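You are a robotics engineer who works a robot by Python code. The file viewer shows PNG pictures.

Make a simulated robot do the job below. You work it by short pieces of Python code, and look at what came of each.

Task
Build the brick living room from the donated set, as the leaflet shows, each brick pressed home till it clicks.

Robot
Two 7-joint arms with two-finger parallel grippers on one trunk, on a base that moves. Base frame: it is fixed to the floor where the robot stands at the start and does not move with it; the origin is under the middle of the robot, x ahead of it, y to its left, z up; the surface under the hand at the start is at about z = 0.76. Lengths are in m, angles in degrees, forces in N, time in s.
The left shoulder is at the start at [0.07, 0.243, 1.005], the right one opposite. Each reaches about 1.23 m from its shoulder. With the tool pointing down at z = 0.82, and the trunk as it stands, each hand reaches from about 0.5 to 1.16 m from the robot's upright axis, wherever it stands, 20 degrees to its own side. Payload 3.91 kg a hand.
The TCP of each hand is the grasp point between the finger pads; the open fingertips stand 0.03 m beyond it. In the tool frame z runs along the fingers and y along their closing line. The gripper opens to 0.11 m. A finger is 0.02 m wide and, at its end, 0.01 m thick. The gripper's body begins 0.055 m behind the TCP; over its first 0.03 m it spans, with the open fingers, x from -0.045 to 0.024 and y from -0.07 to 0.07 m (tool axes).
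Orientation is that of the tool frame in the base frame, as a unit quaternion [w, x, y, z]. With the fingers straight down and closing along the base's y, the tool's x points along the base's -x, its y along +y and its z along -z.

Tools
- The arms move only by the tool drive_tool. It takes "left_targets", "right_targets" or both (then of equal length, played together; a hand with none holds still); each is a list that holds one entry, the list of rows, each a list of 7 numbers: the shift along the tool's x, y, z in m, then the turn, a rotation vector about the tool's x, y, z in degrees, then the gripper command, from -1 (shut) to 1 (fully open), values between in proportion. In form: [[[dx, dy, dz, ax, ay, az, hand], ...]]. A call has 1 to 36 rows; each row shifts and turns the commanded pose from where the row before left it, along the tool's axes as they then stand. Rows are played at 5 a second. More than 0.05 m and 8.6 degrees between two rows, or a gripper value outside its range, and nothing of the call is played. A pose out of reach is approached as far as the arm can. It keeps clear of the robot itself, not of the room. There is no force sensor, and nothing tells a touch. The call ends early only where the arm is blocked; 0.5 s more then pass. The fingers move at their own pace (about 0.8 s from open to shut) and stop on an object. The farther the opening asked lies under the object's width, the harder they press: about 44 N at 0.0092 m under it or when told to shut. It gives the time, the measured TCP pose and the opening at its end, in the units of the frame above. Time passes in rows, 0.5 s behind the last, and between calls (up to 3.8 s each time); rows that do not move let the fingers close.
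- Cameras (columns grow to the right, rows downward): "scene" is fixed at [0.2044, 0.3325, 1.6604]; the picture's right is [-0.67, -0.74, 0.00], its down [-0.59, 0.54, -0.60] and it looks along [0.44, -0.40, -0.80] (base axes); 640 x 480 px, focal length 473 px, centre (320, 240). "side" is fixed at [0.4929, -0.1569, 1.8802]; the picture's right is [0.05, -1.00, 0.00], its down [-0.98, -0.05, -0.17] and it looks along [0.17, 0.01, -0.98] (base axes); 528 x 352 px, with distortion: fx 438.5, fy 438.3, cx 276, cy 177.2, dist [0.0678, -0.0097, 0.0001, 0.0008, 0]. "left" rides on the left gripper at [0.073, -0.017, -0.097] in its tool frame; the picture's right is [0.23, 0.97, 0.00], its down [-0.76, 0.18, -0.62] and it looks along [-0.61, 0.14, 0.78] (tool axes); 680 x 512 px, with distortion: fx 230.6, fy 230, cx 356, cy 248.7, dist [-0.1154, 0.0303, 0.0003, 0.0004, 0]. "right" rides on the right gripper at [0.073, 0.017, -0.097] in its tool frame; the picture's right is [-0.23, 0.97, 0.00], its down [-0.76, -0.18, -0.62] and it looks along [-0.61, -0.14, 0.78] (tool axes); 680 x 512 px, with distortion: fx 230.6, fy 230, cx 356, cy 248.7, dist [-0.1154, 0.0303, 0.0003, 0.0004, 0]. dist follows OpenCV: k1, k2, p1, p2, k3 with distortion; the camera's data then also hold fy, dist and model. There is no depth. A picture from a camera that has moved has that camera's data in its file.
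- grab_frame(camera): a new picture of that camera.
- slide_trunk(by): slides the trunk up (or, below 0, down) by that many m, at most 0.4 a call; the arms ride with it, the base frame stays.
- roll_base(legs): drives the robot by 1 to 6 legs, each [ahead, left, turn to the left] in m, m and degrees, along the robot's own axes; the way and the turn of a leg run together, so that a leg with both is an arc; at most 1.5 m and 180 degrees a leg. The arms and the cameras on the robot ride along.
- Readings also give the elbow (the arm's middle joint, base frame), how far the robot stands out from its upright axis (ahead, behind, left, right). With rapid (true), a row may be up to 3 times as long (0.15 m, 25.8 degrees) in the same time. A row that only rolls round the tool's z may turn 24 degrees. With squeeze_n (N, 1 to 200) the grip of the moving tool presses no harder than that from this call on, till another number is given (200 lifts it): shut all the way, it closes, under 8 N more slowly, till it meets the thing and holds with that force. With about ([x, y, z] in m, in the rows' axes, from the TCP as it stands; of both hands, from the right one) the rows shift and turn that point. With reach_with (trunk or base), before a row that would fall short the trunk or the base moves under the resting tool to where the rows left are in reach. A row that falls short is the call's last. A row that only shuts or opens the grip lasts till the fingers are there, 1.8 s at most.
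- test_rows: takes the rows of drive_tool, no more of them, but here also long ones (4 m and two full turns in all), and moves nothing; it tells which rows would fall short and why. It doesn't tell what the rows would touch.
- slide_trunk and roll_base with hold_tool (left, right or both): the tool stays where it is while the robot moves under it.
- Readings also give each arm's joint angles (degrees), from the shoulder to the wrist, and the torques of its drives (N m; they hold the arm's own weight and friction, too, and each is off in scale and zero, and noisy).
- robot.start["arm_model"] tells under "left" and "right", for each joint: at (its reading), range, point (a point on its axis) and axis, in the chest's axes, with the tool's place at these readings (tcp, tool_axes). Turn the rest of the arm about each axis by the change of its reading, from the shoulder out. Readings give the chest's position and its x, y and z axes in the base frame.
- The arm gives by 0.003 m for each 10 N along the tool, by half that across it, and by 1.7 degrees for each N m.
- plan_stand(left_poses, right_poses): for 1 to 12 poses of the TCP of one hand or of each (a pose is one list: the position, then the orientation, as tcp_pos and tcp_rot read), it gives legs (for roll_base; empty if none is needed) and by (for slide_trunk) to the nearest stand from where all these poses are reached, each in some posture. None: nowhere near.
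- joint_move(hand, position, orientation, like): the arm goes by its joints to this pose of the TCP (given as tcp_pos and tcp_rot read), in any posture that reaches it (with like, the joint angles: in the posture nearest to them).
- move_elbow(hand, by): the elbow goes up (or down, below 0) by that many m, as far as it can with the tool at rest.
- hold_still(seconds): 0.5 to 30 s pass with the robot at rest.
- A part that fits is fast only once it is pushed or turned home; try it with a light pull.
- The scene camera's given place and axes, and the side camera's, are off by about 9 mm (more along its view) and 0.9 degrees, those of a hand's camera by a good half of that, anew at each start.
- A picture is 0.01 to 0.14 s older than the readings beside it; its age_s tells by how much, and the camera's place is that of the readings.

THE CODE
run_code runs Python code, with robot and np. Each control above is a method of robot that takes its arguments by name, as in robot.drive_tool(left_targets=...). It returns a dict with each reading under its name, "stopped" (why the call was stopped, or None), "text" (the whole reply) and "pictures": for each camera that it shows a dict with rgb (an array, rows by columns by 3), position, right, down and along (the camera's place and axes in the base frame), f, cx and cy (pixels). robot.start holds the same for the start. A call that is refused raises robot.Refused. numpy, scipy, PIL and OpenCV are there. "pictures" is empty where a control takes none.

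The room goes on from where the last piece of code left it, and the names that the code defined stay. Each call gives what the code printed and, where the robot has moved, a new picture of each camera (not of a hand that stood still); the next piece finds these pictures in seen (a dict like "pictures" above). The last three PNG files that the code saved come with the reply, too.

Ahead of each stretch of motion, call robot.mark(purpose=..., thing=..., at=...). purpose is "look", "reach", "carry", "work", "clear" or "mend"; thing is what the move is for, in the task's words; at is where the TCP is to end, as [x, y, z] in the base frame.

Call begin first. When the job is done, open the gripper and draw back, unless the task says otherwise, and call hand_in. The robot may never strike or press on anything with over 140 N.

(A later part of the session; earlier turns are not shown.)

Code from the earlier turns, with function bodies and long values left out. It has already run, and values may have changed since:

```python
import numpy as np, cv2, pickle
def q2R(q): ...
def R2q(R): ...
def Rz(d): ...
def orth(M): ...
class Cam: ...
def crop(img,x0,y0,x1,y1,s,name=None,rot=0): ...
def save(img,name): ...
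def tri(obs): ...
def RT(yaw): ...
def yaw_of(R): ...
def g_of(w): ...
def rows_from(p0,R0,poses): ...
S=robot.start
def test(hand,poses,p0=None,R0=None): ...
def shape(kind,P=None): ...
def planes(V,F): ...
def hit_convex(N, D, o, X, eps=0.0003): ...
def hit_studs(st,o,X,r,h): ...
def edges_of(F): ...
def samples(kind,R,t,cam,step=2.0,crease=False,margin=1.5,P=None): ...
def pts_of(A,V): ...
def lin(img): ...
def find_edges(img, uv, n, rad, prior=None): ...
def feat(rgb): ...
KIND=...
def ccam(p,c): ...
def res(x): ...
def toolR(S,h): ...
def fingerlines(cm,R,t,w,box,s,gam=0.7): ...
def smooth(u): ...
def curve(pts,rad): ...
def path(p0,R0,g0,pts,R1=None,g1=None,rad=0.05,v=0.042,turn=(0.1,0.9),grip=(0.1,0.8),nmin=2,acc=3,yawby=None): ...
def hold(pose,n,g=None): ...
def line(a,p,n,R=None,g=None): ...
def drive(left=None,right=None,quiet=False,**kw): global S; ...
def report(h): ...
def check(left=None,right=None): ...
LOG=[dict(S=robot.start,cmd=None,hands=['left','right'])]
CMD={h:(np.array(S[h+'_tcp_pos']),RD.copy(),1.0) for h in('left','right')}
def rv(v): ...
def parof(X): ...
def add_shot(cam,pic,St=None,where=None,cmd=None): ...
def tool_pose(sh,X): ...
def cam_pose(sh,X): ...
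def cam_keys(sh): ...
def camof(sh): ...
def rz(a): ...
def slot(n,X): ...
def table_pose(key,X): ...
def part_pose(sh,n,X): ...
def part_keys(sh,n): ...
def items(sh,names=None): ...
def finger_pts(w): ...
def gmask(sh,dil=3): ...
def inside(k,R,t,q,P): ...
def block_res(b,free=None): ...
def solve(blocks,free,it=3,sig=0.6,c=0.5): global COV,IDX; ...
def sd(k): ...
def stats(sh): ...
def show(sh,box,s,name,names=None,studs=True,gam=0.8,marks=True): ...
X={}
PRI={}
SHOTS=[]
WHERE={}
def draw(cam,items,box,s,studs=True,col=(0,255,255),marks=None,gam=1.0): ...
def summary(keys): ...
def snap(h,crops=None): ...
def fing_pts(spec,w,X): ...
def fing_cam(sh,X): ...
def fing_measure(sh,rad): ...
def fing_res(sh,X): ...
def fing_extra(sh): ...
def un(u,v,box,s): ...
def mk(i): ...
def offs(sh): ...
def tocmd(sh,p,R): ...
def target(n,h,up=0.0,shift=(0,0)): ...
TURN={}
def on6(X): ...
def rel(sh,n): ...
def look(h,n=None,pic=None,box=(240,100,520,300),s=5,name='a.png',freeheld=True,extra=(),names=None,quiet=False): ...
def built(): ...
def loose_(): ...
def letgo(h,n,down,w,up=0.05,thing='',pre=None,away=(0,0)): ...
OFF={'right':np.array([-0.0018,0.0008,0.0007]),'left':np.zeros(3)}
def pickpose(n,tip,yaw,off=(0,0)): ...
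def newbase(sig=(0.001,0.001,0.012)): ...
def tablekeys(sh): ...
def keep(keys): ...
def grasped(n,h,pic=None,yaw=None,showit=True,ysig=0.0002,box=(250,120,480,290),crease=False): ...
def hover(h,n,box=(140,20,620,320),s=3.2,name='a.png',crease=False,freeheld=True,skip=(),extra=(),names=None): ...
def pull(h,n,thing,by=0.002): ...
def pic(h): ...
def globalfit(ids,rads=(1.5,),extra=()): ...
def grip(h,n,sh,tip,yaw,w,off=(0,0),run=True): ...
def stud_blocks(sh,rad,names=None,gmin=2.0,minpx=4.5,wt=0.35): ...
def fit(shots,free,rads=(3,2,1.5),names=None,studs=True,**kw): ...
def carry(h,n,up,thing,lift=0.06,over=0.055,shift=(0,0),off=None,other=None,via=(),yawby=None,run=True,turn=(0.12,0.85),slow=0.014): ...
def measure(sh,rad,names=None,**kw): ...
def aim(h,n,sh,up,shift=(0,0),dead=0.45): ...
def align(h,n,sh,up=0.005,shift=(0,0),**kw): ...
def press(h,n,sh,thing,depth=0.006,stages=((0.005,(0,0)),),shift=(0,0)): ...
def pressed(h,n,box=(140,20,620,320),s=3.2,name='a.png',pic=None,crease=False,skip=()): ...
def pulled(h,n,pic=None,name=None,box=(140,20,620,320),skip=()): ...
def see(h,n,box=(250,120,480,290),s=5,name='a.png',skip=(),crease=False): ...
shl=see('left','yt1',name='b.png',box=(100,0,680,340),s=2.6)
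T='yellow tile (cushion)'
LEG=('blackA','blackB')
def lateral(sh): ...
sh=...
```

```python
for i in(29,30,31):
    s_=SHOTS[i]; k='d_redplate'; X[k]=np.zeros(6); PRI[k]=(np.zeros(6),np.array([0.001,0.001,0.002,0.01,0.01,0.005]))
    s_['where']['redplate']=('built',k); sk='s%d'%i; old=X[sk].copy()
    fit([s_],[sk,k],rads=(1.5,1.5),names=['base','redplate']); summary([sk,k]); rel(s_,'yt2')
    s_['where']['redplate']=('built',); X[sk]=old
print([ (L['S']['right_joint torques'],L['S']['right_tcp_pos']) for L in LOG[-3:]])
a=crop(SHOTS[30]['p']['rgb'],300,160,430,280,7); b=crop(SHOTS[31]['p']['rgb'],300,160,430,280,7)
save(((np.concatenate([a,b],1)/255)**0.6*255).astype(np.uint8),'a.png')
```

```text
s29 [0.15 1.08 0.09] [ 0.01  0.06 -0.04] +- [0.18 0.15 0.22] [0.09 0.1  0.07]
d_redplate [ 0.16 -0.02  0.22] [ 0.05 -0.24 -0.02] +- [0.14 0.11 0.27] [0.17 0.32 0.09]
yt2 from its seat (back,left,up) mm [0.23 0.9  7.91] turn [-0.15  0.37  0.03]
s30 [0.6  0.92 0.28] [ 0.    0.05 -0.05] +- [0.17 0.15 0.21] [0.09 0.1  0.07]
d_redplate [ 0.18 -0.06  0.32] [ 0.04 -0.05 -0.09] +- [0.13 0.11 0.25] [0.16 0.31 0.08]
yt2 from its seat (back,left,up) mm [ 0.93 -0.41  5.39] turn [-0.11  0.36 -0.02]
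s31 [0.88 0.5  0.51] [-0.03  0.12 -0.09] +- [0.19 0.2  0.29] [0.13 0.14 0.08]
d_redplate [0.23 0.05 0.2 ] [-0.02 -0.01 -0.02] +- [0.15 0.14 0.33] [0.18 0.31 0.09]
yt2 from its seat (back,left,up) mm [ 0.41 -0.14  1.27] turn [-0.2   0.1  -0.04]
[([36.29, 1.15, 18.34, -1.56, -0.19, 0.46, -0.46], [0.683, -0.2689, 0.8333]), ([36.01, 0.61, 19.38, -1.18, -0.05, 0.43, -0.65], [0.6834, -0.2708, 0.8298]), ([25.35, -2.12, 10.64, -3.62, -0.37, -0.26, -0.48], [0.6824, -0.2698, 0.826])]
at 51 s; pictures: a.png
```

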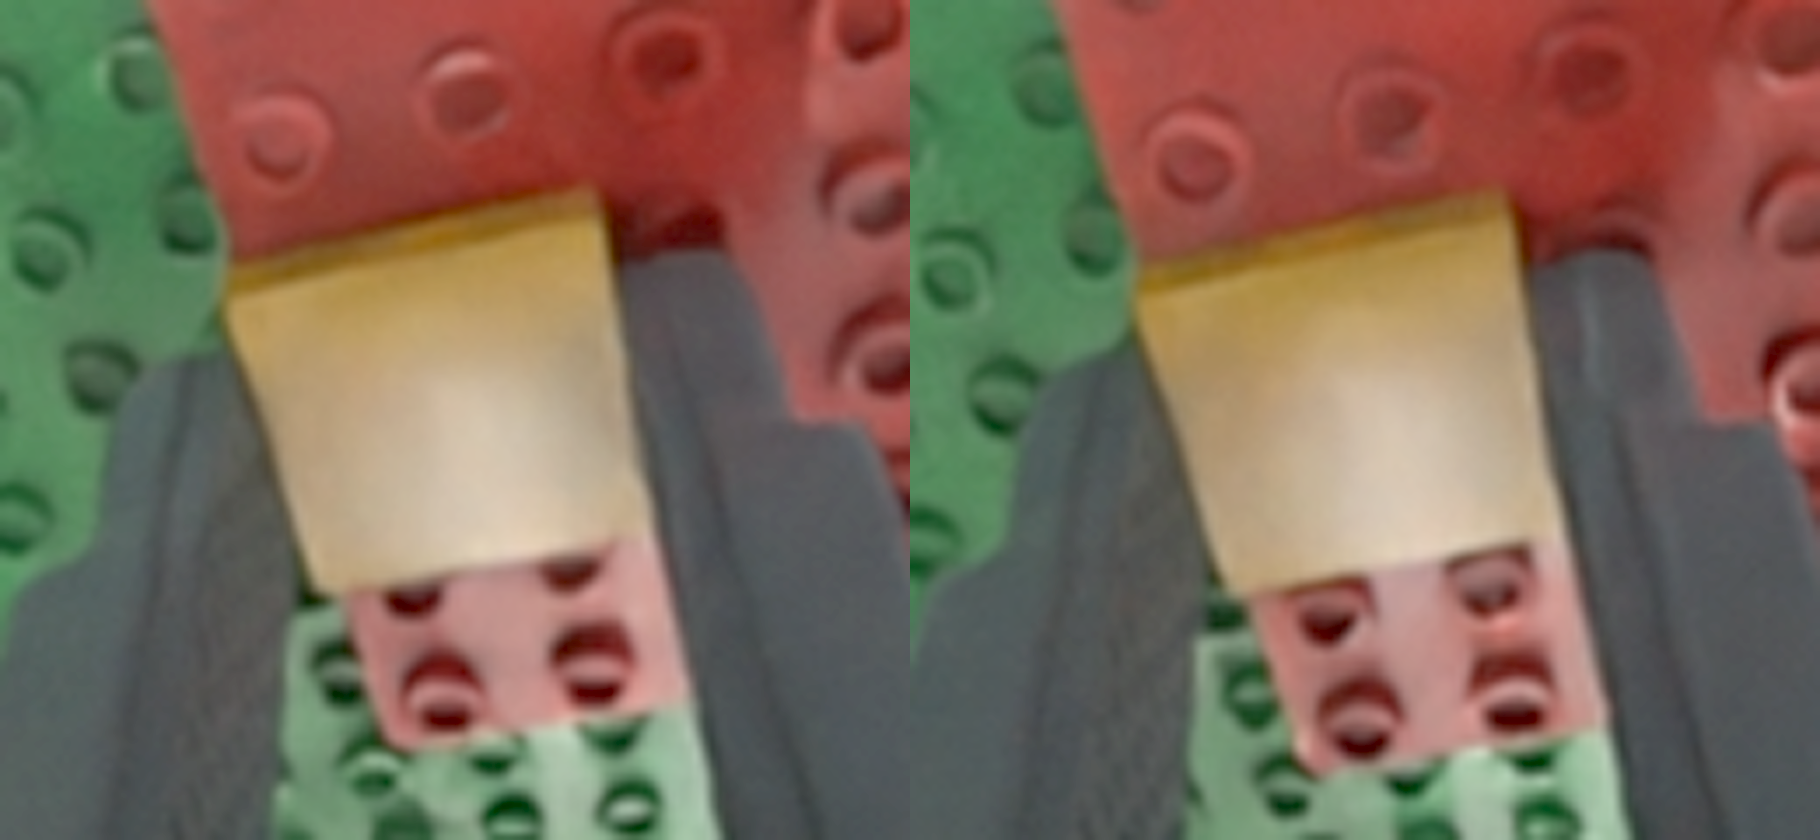

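```python
c=CMD['right']; drive(right=line(c,c[0]-[0,0,0.004],2)); print(S['right_joint torques'])
sh=pressed('right','yt2',pic=pic('right'),skip=LEG,name=None)
a=crop(SHOTS[31]['p']['rgb'],300,160,430,280,7); b=crop(sh['p']['rgb'],300,160,430,280,7)
save(((np.concatenate([a,b],1)/255)**0.6*255).astype(np.uint8),'a.png')
```

```text
30 right t=51.9 cmd [ 0.6849 -0.271   0.8138] yaw -77.14 | read-cmd mm [-2.3  1.2 12. ] rot [-0.05 -0.24  0.13] w 0.0307 q [90.7, 57.7, -89.0, 117.4, -89.6, 91.1, -43.4]
[21.34, -3.63, 7.67, -3.13, -0.76, -0.61, -0.66]
h_yt2_28 [ 6.300e-01  1.000e-02 -3.443e+01] [0.   0.15 0.04] +- [0.18 0.14 0.29] [0.27 0.4  0.2 ]
shot 32 right base:80/+0.09/0.18 redplate:161/+0.00/0.11 yt2:42/+0.00/0.10 base:291/+0.05/0.22 redplate:268/-0.01/0.26
est-cmd [-2.25  1.53 12.28] [ 0.01 -0.25  0.09]
yt2 from its seat (back,left,up) mm [ 0.19 -0.21  0.84] turn [-0.06 -0.24 -0.08]
at 52 s; pictures: scene, side, a.png
```

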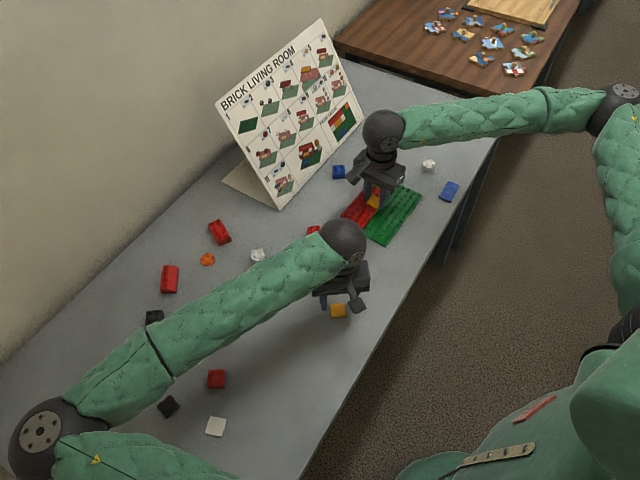

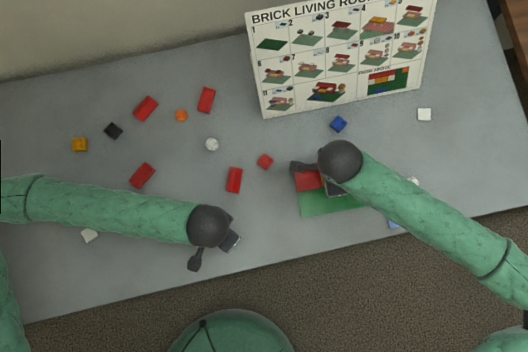

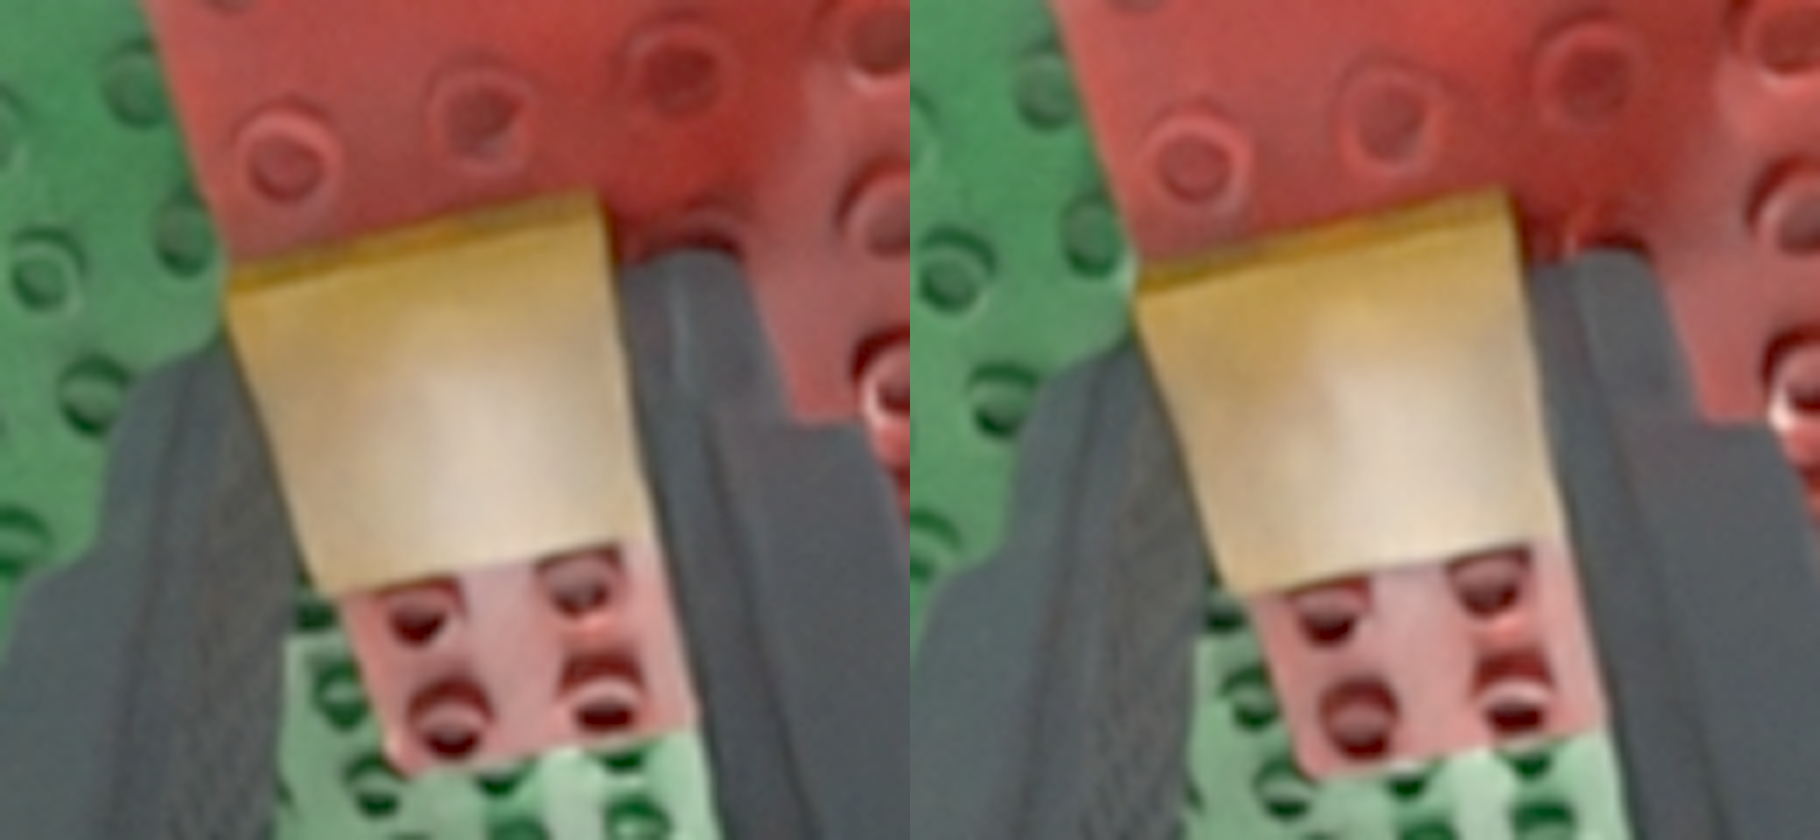

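```python
pull('right','yt2',T,0.004)
sh=pulled('right','yt2',pic=pic('right'),skip=LEG,name='a.png',box=(170,0,600,320))
```

```text
31 right t=52.8 cmd [ 0.6849 -0.271   0.8278] yaw -77.14 | read-cmd mm [-4.   1.5  3.1] rot [-0.17  0.15  0.38] w 0.0307 q [91.0, 57.7, -88.6, 117.5, -89.0, 92.0, -43.2]
shot 33 right base:80/+0.08/0.12 redplate:162/+0.01/0.12 yt2:42/-0.02/0.11 base:287/+0.02/0.21 redplate:269/-0.03/0.28
yt2 from its seat (back,left,up) mm [ 0.22 -0.19  0.92] turn [-0.03 -0.17 -0.04]
hand rose over the table by 4.86 +- 0.52 mm, over the model by 0.05 mm
at 53 s; pictures: scene, right, side, a.png
```

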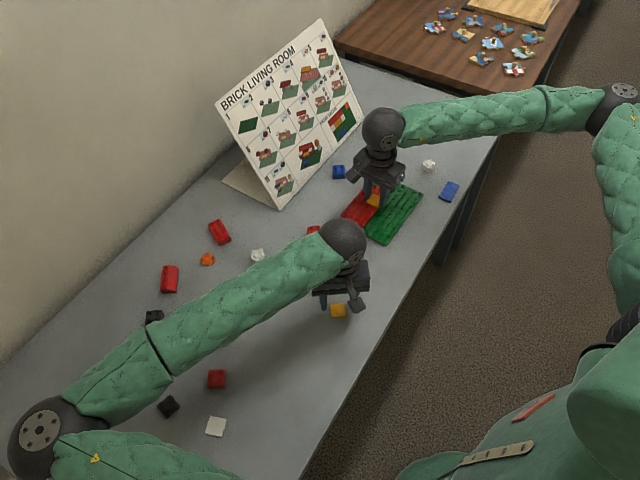

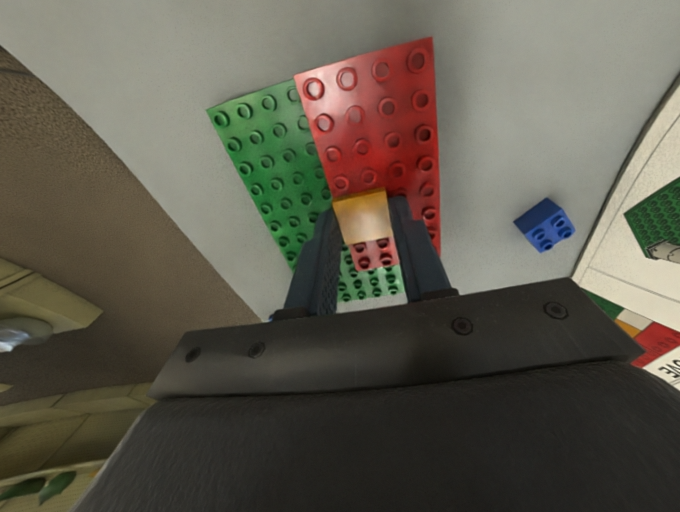

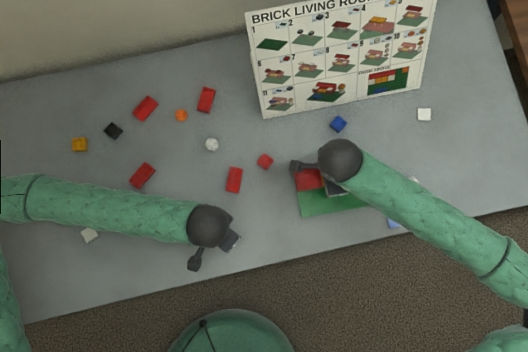

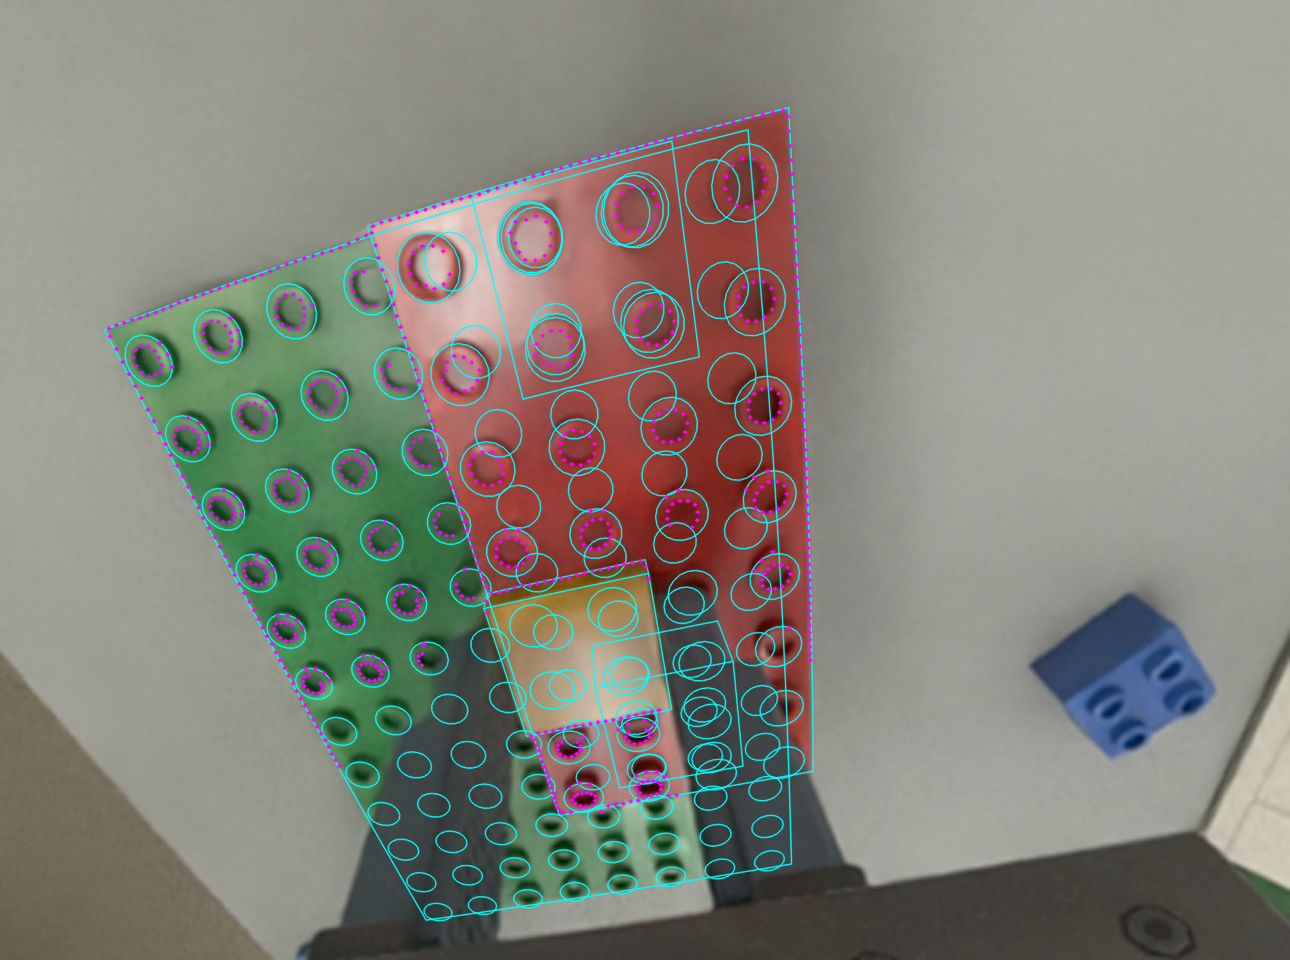

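```python
cm=camof(sh); Rb,tb=table_pose(sh['where']['base'][1],X); R,t=slot('yt2',X)
a=draw(cm,[(KIND['yt2'],Rb@R,tb+Rb@t),items(sh)['redplate']],(315,165,415,275),8,gam=0.7)
b=draw(cm,[],(315,165,415,275),8,gam=0.7)
save(np.concatenate([a,b],1),'a.png')
# colour profile along the tile's middle line, in mm on the seated model's near face / top
for nm,P_ in(('near bottom',[0,0.0159,0]),('near top',[0,0.0159,0.0064]),('far top',[0,-0.0159,0.0064])):
    print(nm,np.round(cm.proj(tb+Rb@(t+np.array(P_))),2))
u0=cm.proj(tb+Rb@(t+np.array([0,0.0159,0]))); u1=cm.proj(tb+Rb@(t+np.array([0,-0.0159,0.0064]))); d=(u1-u0)/np.linalg.norm(u1-u0); L=np.linalg.norm(u1-u0); print(L,np.linalg.norm(cm.proj(tb+Rb@(t+np.array([0,0.0159,0.0064])))-u0))
e=cm.proj(tb+Rb@(t+np.array([0.001,0.0159,0])))-u0; e/=np.linalg.norm(e)
for s_ in list(np.arange(-3,9.1,1))+list(L+np.arange(-3,4.1,1)):
    Q=(u0+d*s_+np.arange(-4,5)[:,None]*e).astype(np.float32); print('%.1f'%s_,cv2.remap(sh['p']['rgb'].astype(np.float32),Q[None,:,0],Q[None,:,1],cv2.INTER_LINEAR)[0].mean(0).round())
```

```text
near bottom [357.3  190.89]
near top [357.35 195.59]
far top [368.49 239.51]
49.890668569888774 4.702987733508364
-3.0 [102.  27.  22.]
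-2.0 [102.  27.  22.]
-1.0 [99. 27. 19.]
0.0 [93. 26. 13.]
1.0 [90. 32.  8.]
2.0 [94. 43.  8.]
3.0 [95. 49.  6.]
4.0 [95. 51.  3.]
5.0 [102.  59.   7.]
6.0 [115.  74.  18.]
7.0 [121.  82.  23.]
8.0 [121.  83.  23.]
9.0 [123.  85.  25.]
46.9 [186. 164. 136.]
47.9 [188. 166. 137.]
48.9 [188. 165. 137.]
49.9 [178. 153. 131.]
50.9 [156. 127. 113.]
51.9 [137. 104.  97.]
52.9 [135.  98.  94.]
53.9 [138.  99.  96.]
at 53 s; pictures: a.png
```

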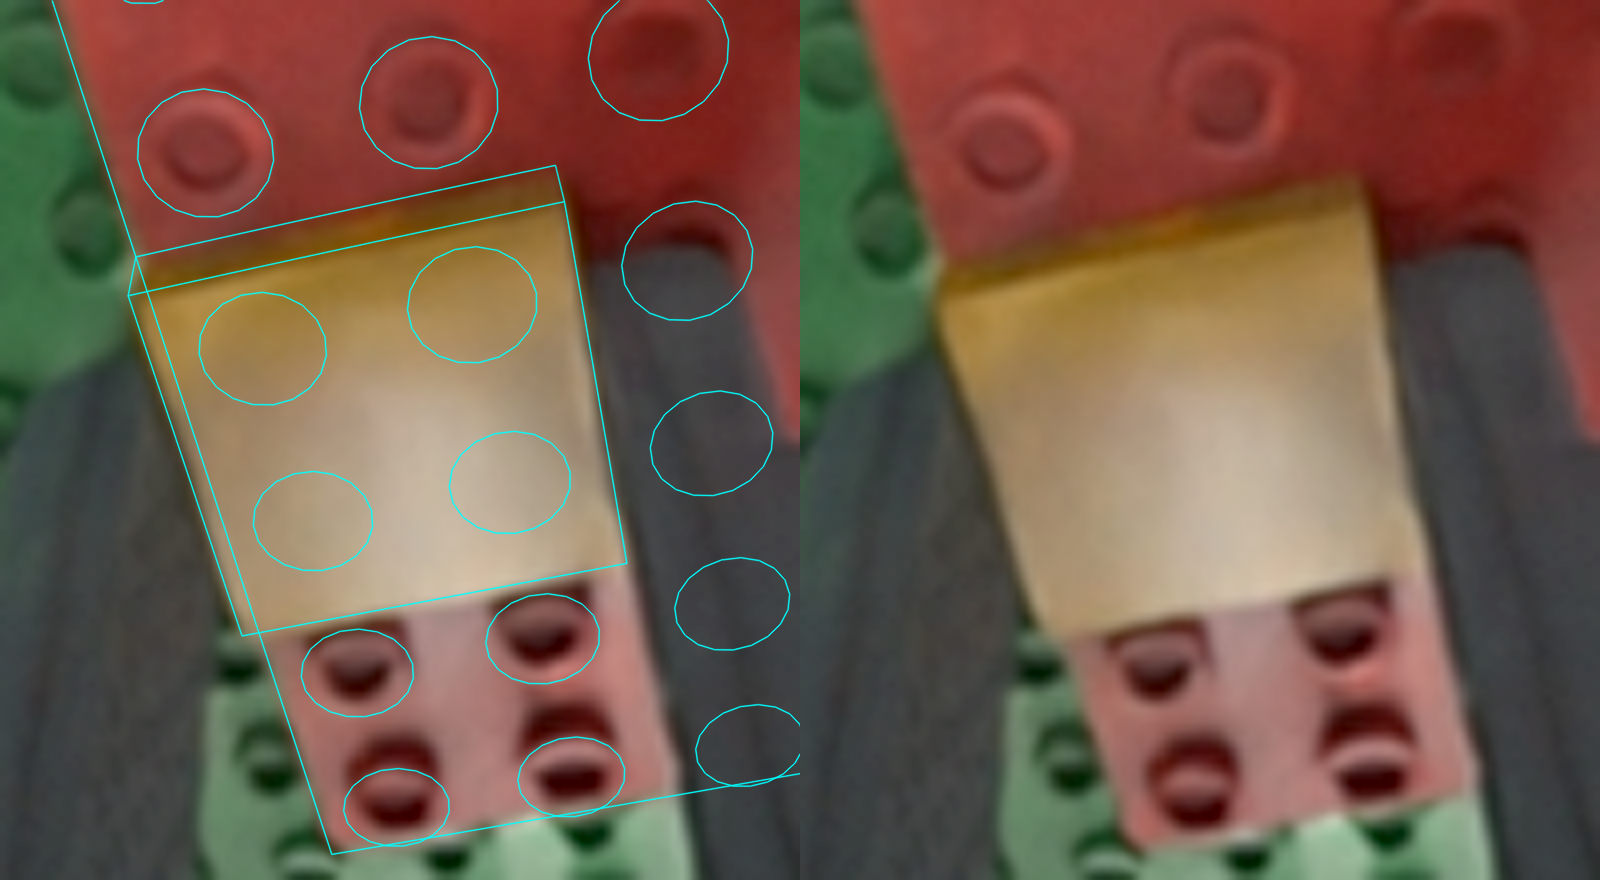

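```python
c=CMD['right']; robot.mark(purpose='clear',thing=T,at=[float(v) for v in c[0]-[0,0,0.0045]])
ps=line(c,c[0]-[0,0,0.0047],1); ps+=hold(ps[-1],1,g_of(0.042)); ps+=line(ps[-1],ps[-1][0]+[0,0,0.006],1)
drive(right=ps); WHERE['yt2']=('built',); newbase()
def inspect(h,ns,pic_=None,skip=LEG,box=(170,0,560,320),s=3.8,name='a.png',crease=False,lat=0.0001,tilt=0.002):
    sh=add_shot(h,pic_ or seen[h]); sh['dil']=2; sk='s%d'%sh['id']; sh['skip']=set(skip)|{m for m in('wr1','wr2') if WHERE[m][0]=='table'}; tk=tablekeys(sh); ks=[]
    for n in ns:
        k='d_%s_%d'%(n,sh['id']); X[k]=np.zeros(6); PRI[k]=(np.zeros(6),np.array([lat,lat,0.003,tilt,tilt,0.002])); sh['where'][n]=('built',k); ks.append(k)
    fit([sh],[sk]+tk,rads=(5,3)); fit([sh],[sk]+tk+ks,rads=(2,1.5),crease=crease); keep(tk)
    summary([sk,WHERE['base'][1]]+ks); stats(sh); print('est-cmd',np.round(offs(sh)[0]*1e3,2))
    if name: show(sh,box,s,name,gam=0.7,names=built(),studs=False)
    return sh
sh=inspect('right',['yt2'],pic('right'))
sh=inspect('right',['yt2'],sh['p'],lat=0.002,name=None)
```

```text
32 right t=54.1 cmd [ 0.6849 -0.271   0.8291] yaw -77.14 | read-cmd mm [-2.5  1.1  2.4] rot [-0.03  0.33  0.38] w 0.0416 q [91.0, 57.7, -88.4, 117.4, -88.9, 92.1, -43.3]
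s34 [ 0.11  0.24 -0.26] [ 0.   -0.07  0.  ] +- [0.39 0.4  0.07] [0.06 0.05 0.1 ]
base5 [ 670.53 -289.28] 13.22 +- [0.38 0.41] 0.11
d_yt2_34 [ 0.03 -0.    1.18] [ 0.   -0.   -0.01] +- [0.06 0.09 0.21] [0.11 0.11 0.11]
shot 34 right base:88/+0.07/0.15 redplate:154/+0.03/0.12 yt2:74/-0.04/0.15 blue:40/+0.09/0.10 base:299/+0.02/0.23 redplate:269/+0.03/0.25
est-cmd [-2.66  1.17  2.71]
s35 [ 0.11  0.22 -0.26] [ 0.   -0.07  0.  ] +- [0.3  0.3  0.07] [0.06 0.05 0.09]
base5 [ 670.52 -289.31] 13.21 +- [0.28 0.3 ] 0.09
d_yt2_35 [0.06 0.02 1.22] [ 0.   -0.01 -0.01] +- [0.09 0.22 0.4 ] [0.11 0.11 0.11]
shot 35 right base:88/+0.07/0.15 redplate:154/+0.04/0.13 yt2:74/-0.04/0.15 blue:40/+0.09/0.10 base:299/+0.02/0.23 redplate:269/+0.02/0.25
est-cmd [-2.67  1.15  2.71]
at 54 s; pictures: scene, right, side, a.png
```

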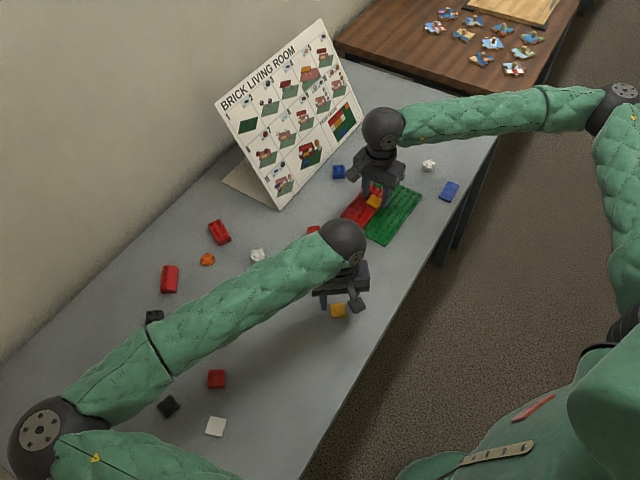

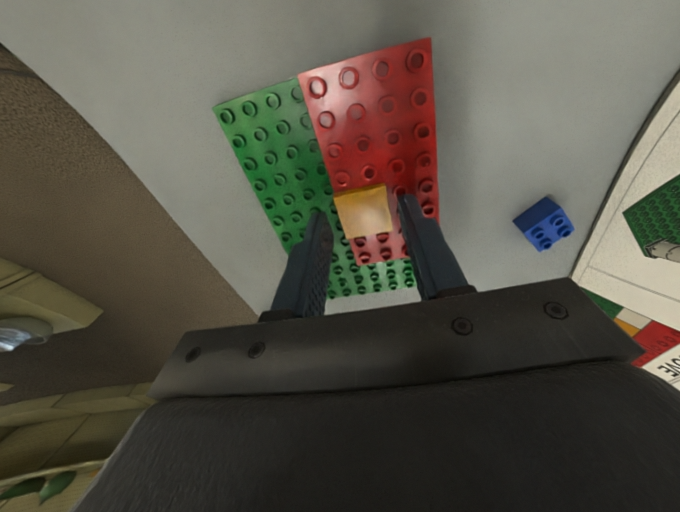

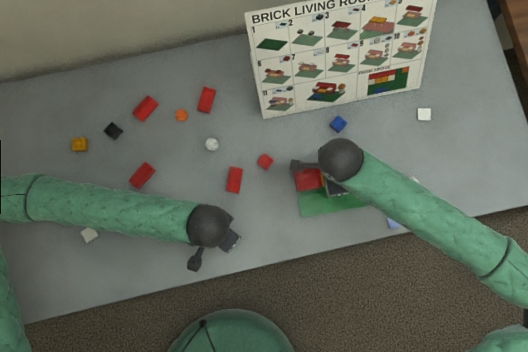

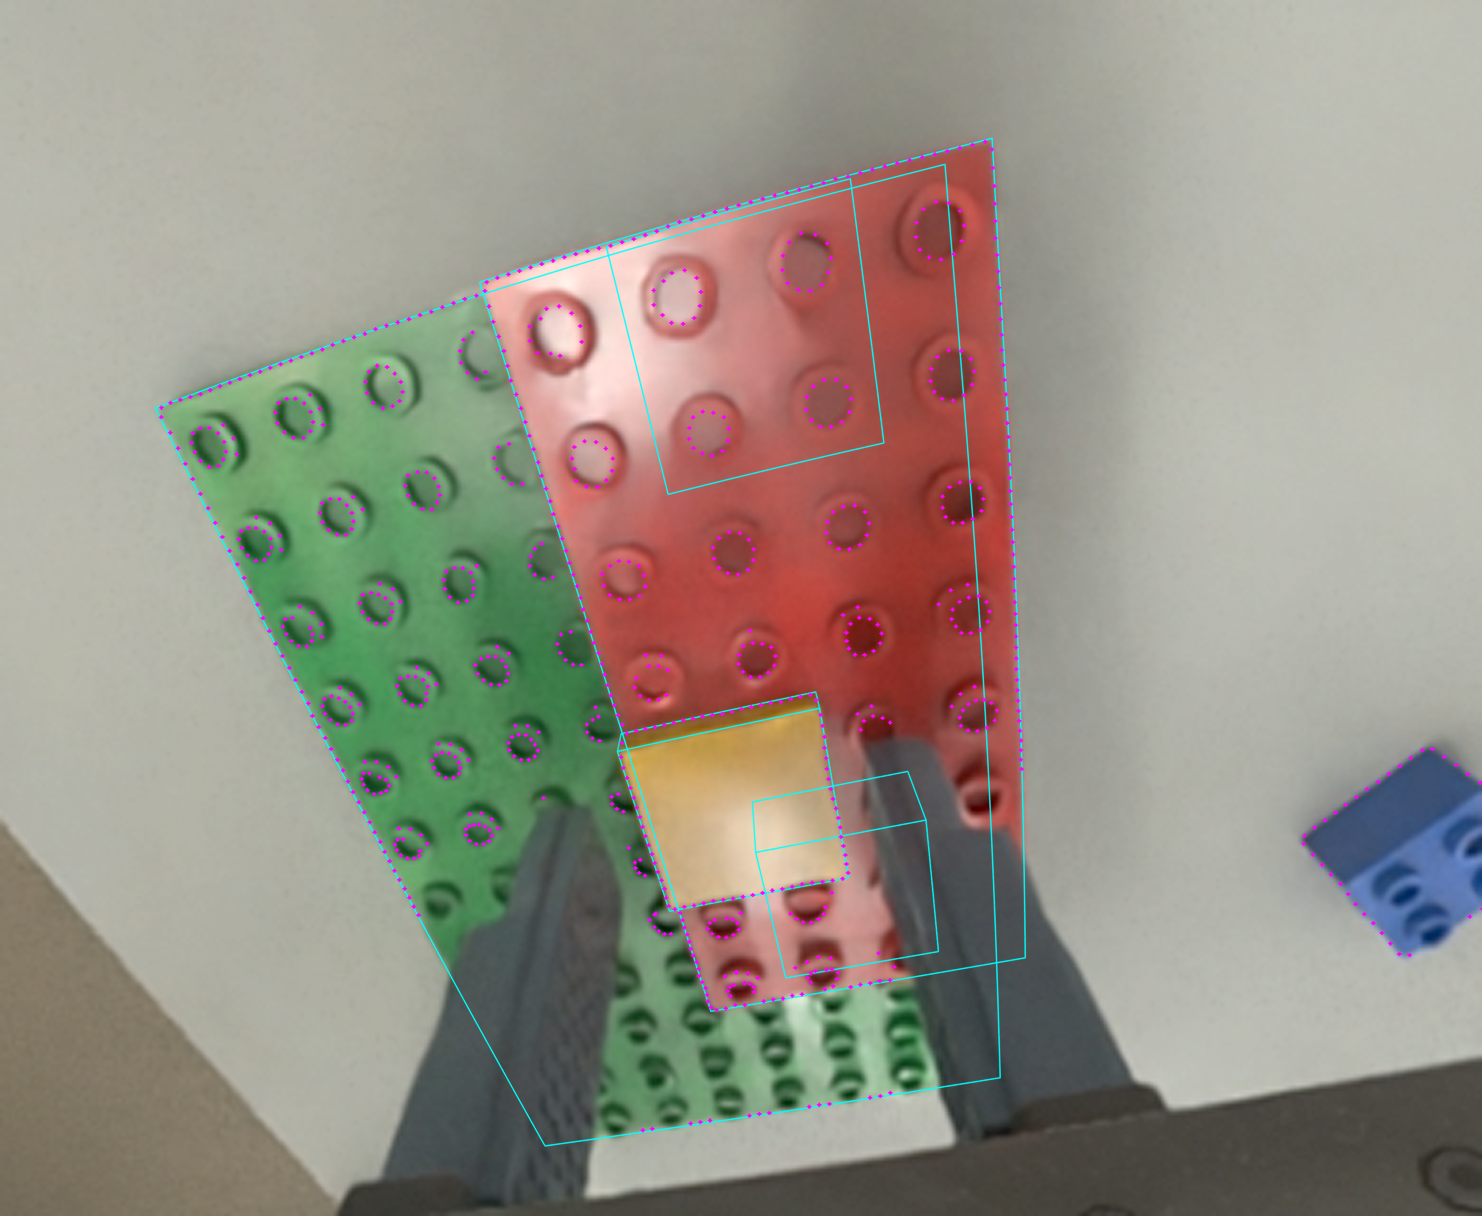

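```python
def top_press(h,n,sh,thing,depth=0.009,w=0.004,ztop=None):
    R,t=tool_pose(sh,X); Rb,tb=table_pose(sh['where']['base'][1],X); Rs,ts=slot(n,X); top=tb+Rb@(ts+[0,0,ztop or shape(KIND[n])[3]])
    c=CMD[h]; p=sh['cmd'][h][0]+(top+[0,0,0.03]-t); print('tips over the seated top %.2f'%((t[2]-0.03-top[2])*1e3))
    robot.mark(purpose='work',thing=thing+': press home',at=[float(v) for v in top+[0,0,0.03]])
    ps=hold(c,1,g_of(w)); ps+=line(ps[-1],p+[0,0,0.002],1); ps+=line(ps[-1],p-[0,0,depth],int(np.ceil((depth+0.002)/0.0028)))
    drive(**{h:ps}); print(S[h+'_joint torques']); return top
def tips_over(sh,top): print('tips over the seated top %.2f'%((tool_pose(sh,X)[1][2]-0.03-top[2])*1e3))
top=top_press('right','yt2',sh,T)
sh=inspect('right',['yt2'],pic('right'),box=(270,130,470,310),s=7); tips_over(sh,top)
```

```text
tips over the seated top 4.60
33 right t=55.7 cmd [ 0.6851 -0.2712  0.8155] yaw -77.14 | read-cmd mm [-2.4  1.4 12.1] rot [ 0.03 -0.15  0.22] w 0.0035 q [90.5, 57.7, -88.4, 117.2, -89.5, 91.6, -43.5]
[22.37, -0.97, 8.5, -2.97, -0.29, -0.22, -0.62]
s36 [-0.19  0.11  0.17] [-0.02  0.    0.06] +- [0.31 0.29 0.08] [0.06 0.05 0.09]
base5 [ 670.75 -289.08] 13.21 +- [0.29 0.29] 0.09
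d_yt2_36 [0.03 0.   0.14] [-0.  0. -0.] +- [0.07 0.1  0.32] [0.11 0.11 0.11]
shot 36 right base:97/+0.04/0.12 redplate:155/-0.01/0.13 yt2:34/-0.05/0.19 blue:40/+0.08/0.13 base:306/+0.02/0.22 redplate:277/+0.02/0.25
est-cmd [-2.71  1.39 12.74]
tips over the seated top 1.03
at 56 s; pictures: scene, right, side, a.png
```

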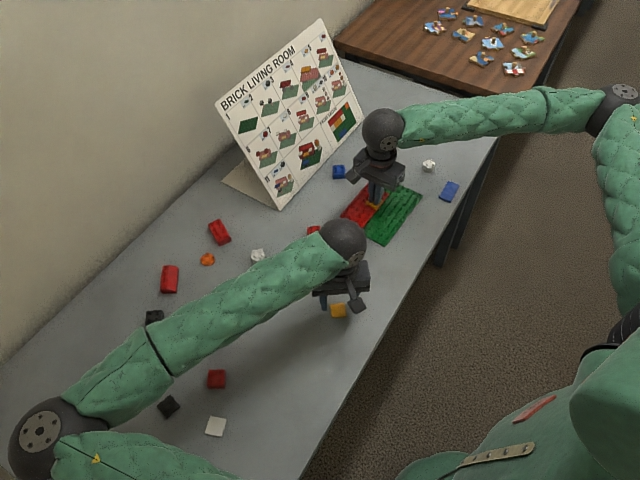

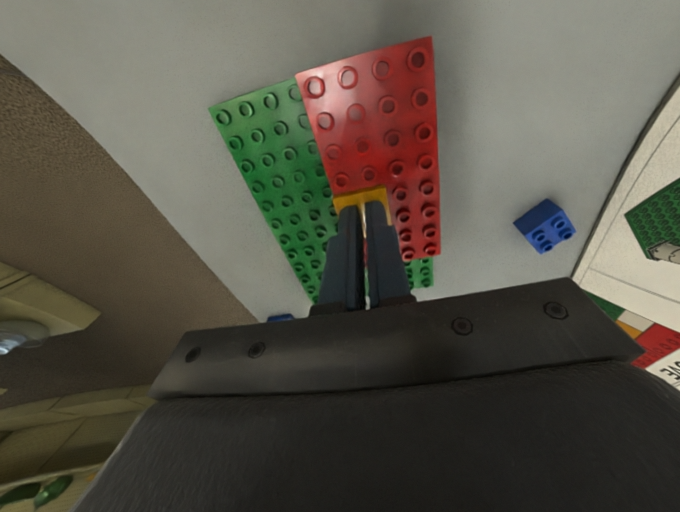

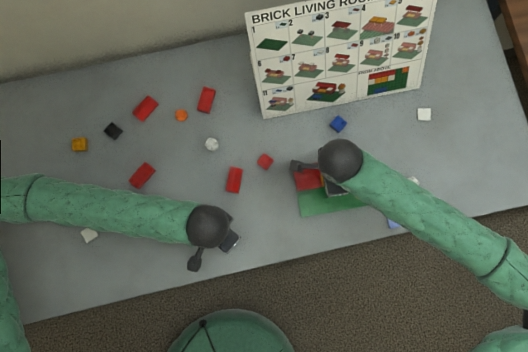

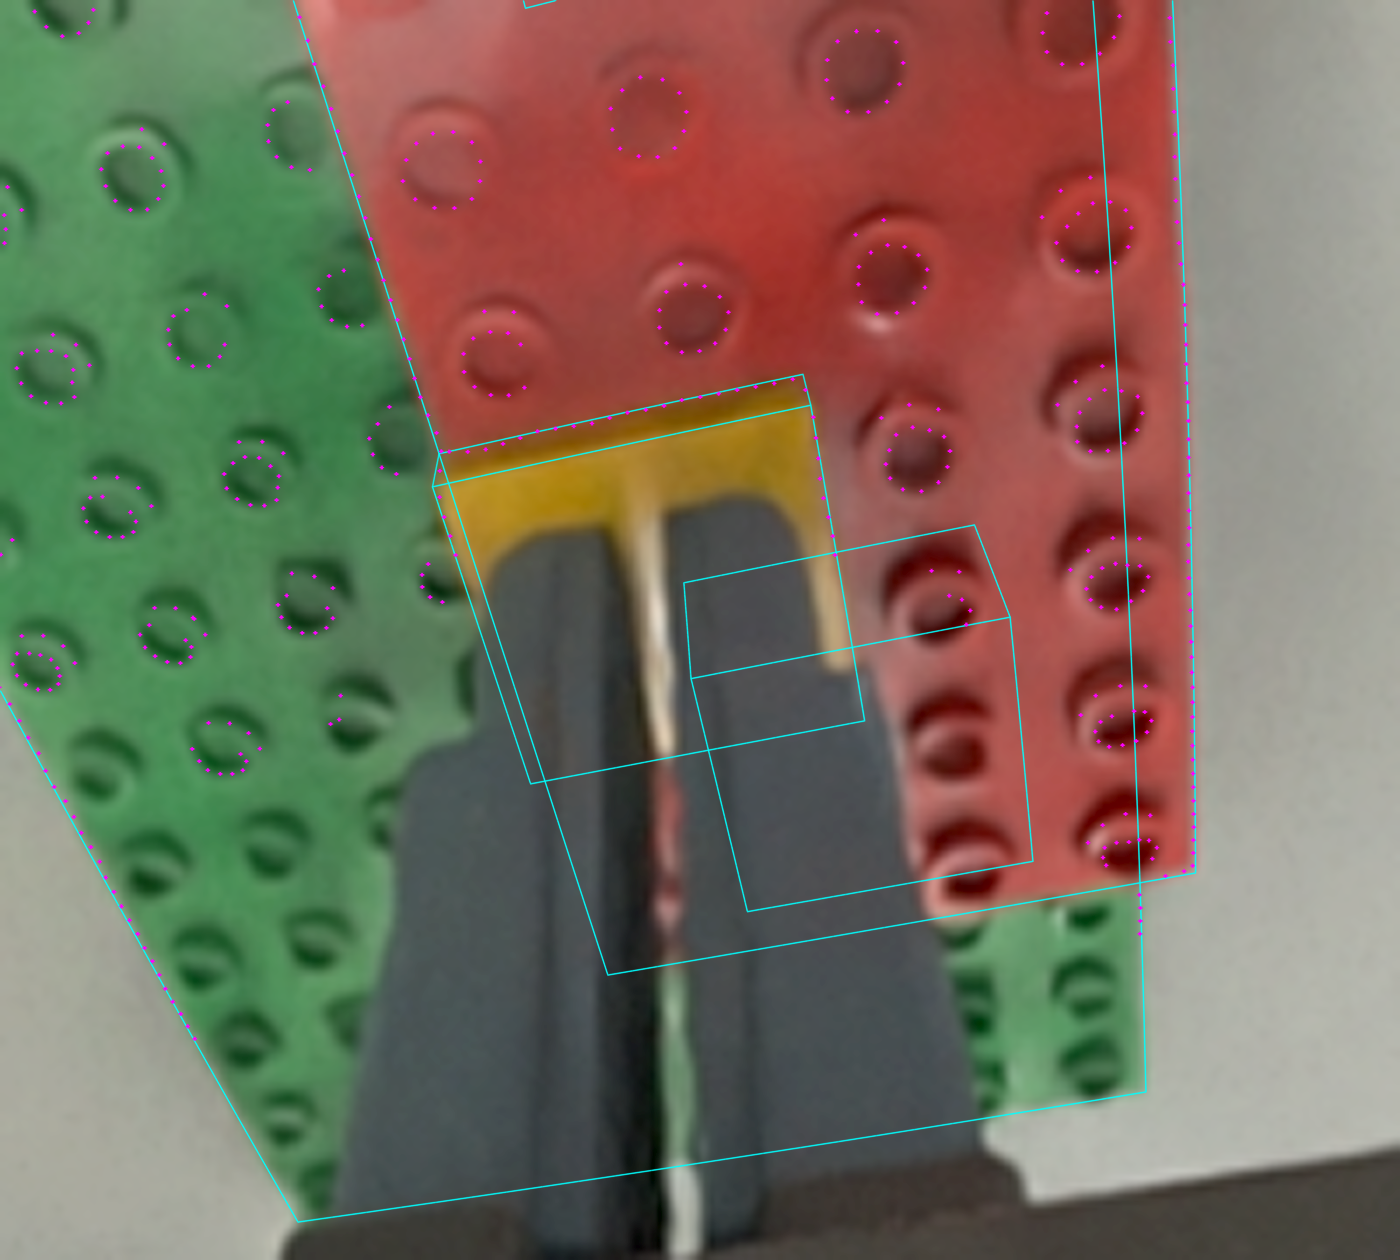

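```python
c=CMD['right']
ps=path(*c,[c[0]+[0,0,0.055]],None,g_of(0.03),v=0.025,acc=2,grip=(0.5,1))
robot.mark(purpose='clear',thing=T,at=[float(v) for v in ps[-1][0]]); drive(right=ps)
p,R=pickpose('wt2',0.03,0); p=p-OFF['right']; c=CMD['right']
pr=path(*c,[[p[0]-0.03,p[1],c[0][2]],p],R,g_of(0.048),rad=0.05)
p,R=tocmd(shl,*pickpose('yt1',0.0054,0)); c=CMD['left']
pl=path(*c,[[p[0],p[1],p[2]+0.012],p+[0,0,0.002]],c[1],g_of(0.044),rad=0.01,v=0.008,acc=1.5); pl+=line(pl[-1],p,1)
pl=hold(c,len(pr)-len(pl))+pl
robot.mark(purpose='reach',thing='yellow tile (cushion)',at=[float(v) for v in p])
if check(left=pl,right=pr): drive(left=pl,right=pr)
```

```text
34 right t=57.1 cmd [ 0.6851 -0.2712  0.8705] yaw -77.14 | read-cmd mm [-2.5  0.1  2.7] rot [-0.01  0.17  0.22] w 0.0295 q [93.9, 57.6, -87.2, 117.0, -85.9, 94.5, -43.4]
35 left t=60.6 cmd [ 0.5414 -0.0155  0.7963] yaw -36.42 | read-cmd mm [-0.6  2.5  0. ] rot [ 0.36  0.   -0.2 ] w 0.0445 q [88.3, 30.8, -90.0, 127.7, 87.8, -90.4, 60.3]
35 right t=60.6 cmd [ 0.8824 -0.5179  0.8173] yaw 0.26 | read-cmd mm [-0.2  1.6  2.1] rot [-0.23  0.11  0.31] w 0.0478 q [90.1, 56.7, -88.7, 79.7, -90.7, 91.0, -157.5]
at 61 s; pictures: scene, right, left, side
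```

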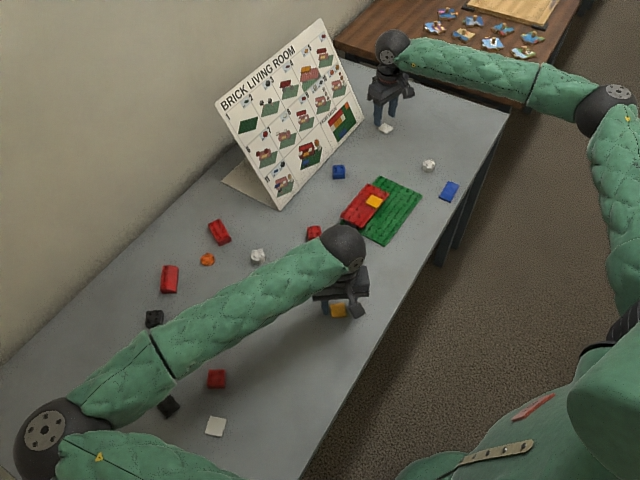

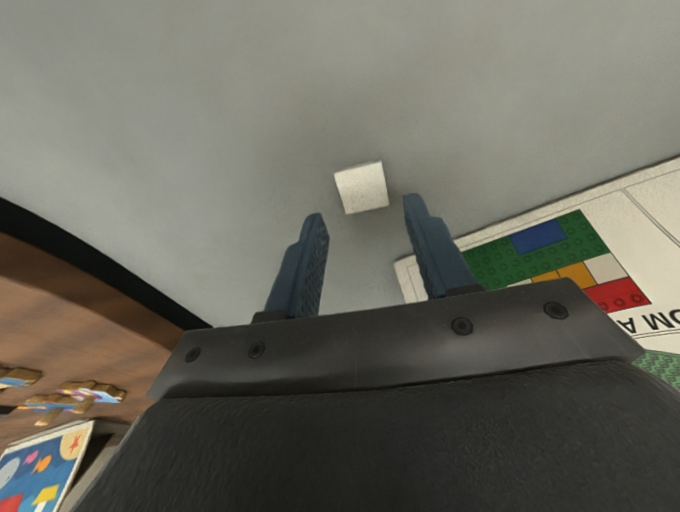

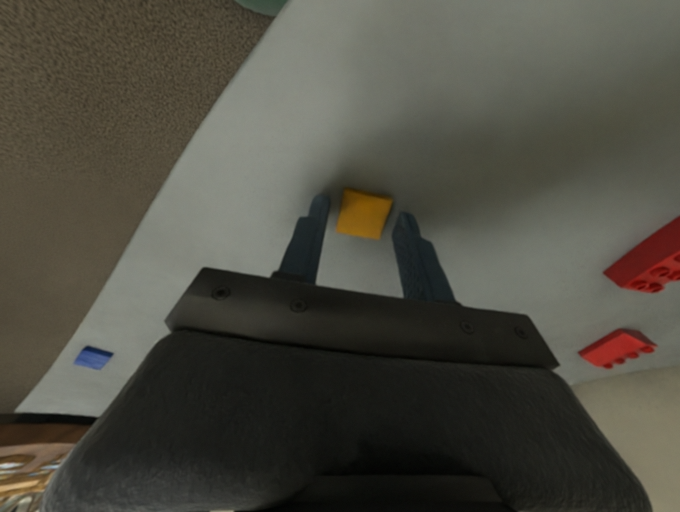

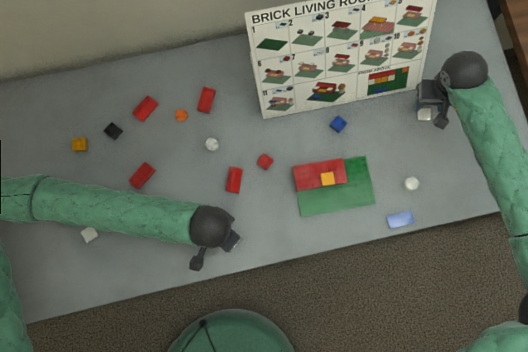

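```python
seen['left']=pic('left')
shl=see('left','yt1')
shr=see('right','wt2',name='b.png',box=(200,0,680,340),s=3)
```

```text
s37 [-0.54 -0.18 -0.09] [-0.03  0.09  0.08] +- [0.35 0.41 0.25] [0.04 0.07 0.05]
yt1 [540.81 -13.46] -36.31 +- [0.32 0.42] 0.41
shot 37 left yt1:61/+0.13/0.15 r24a:28/+0.03/0.07 sl2:23/-0.03/0.13 btile:14/-0.16/0.16
est-cmd [-1.32  1.85 -0.4 ] part in hand [  0.65   0.4  -37.11] rel yaw 0.22 tips over table 7.11
s38 [ 1.52 -0.82 -0.13] [-0.01 -0.03 -0.01] +- [0.54 0.53 0.52] [0.11 0.11 0.11]
wt2 [ 878.23 -516.26] 1.18 +- [0.54 0.53] 0.4
shot 38 right wt2:48/-0.06/0.10
est-cmd [1.68 0.56 1.22] part in hand [ -5.86   1.39 -59.71] rel yaw 0.72 tips over table 29.72
at 61 s; pictures: a.png, b.png
```

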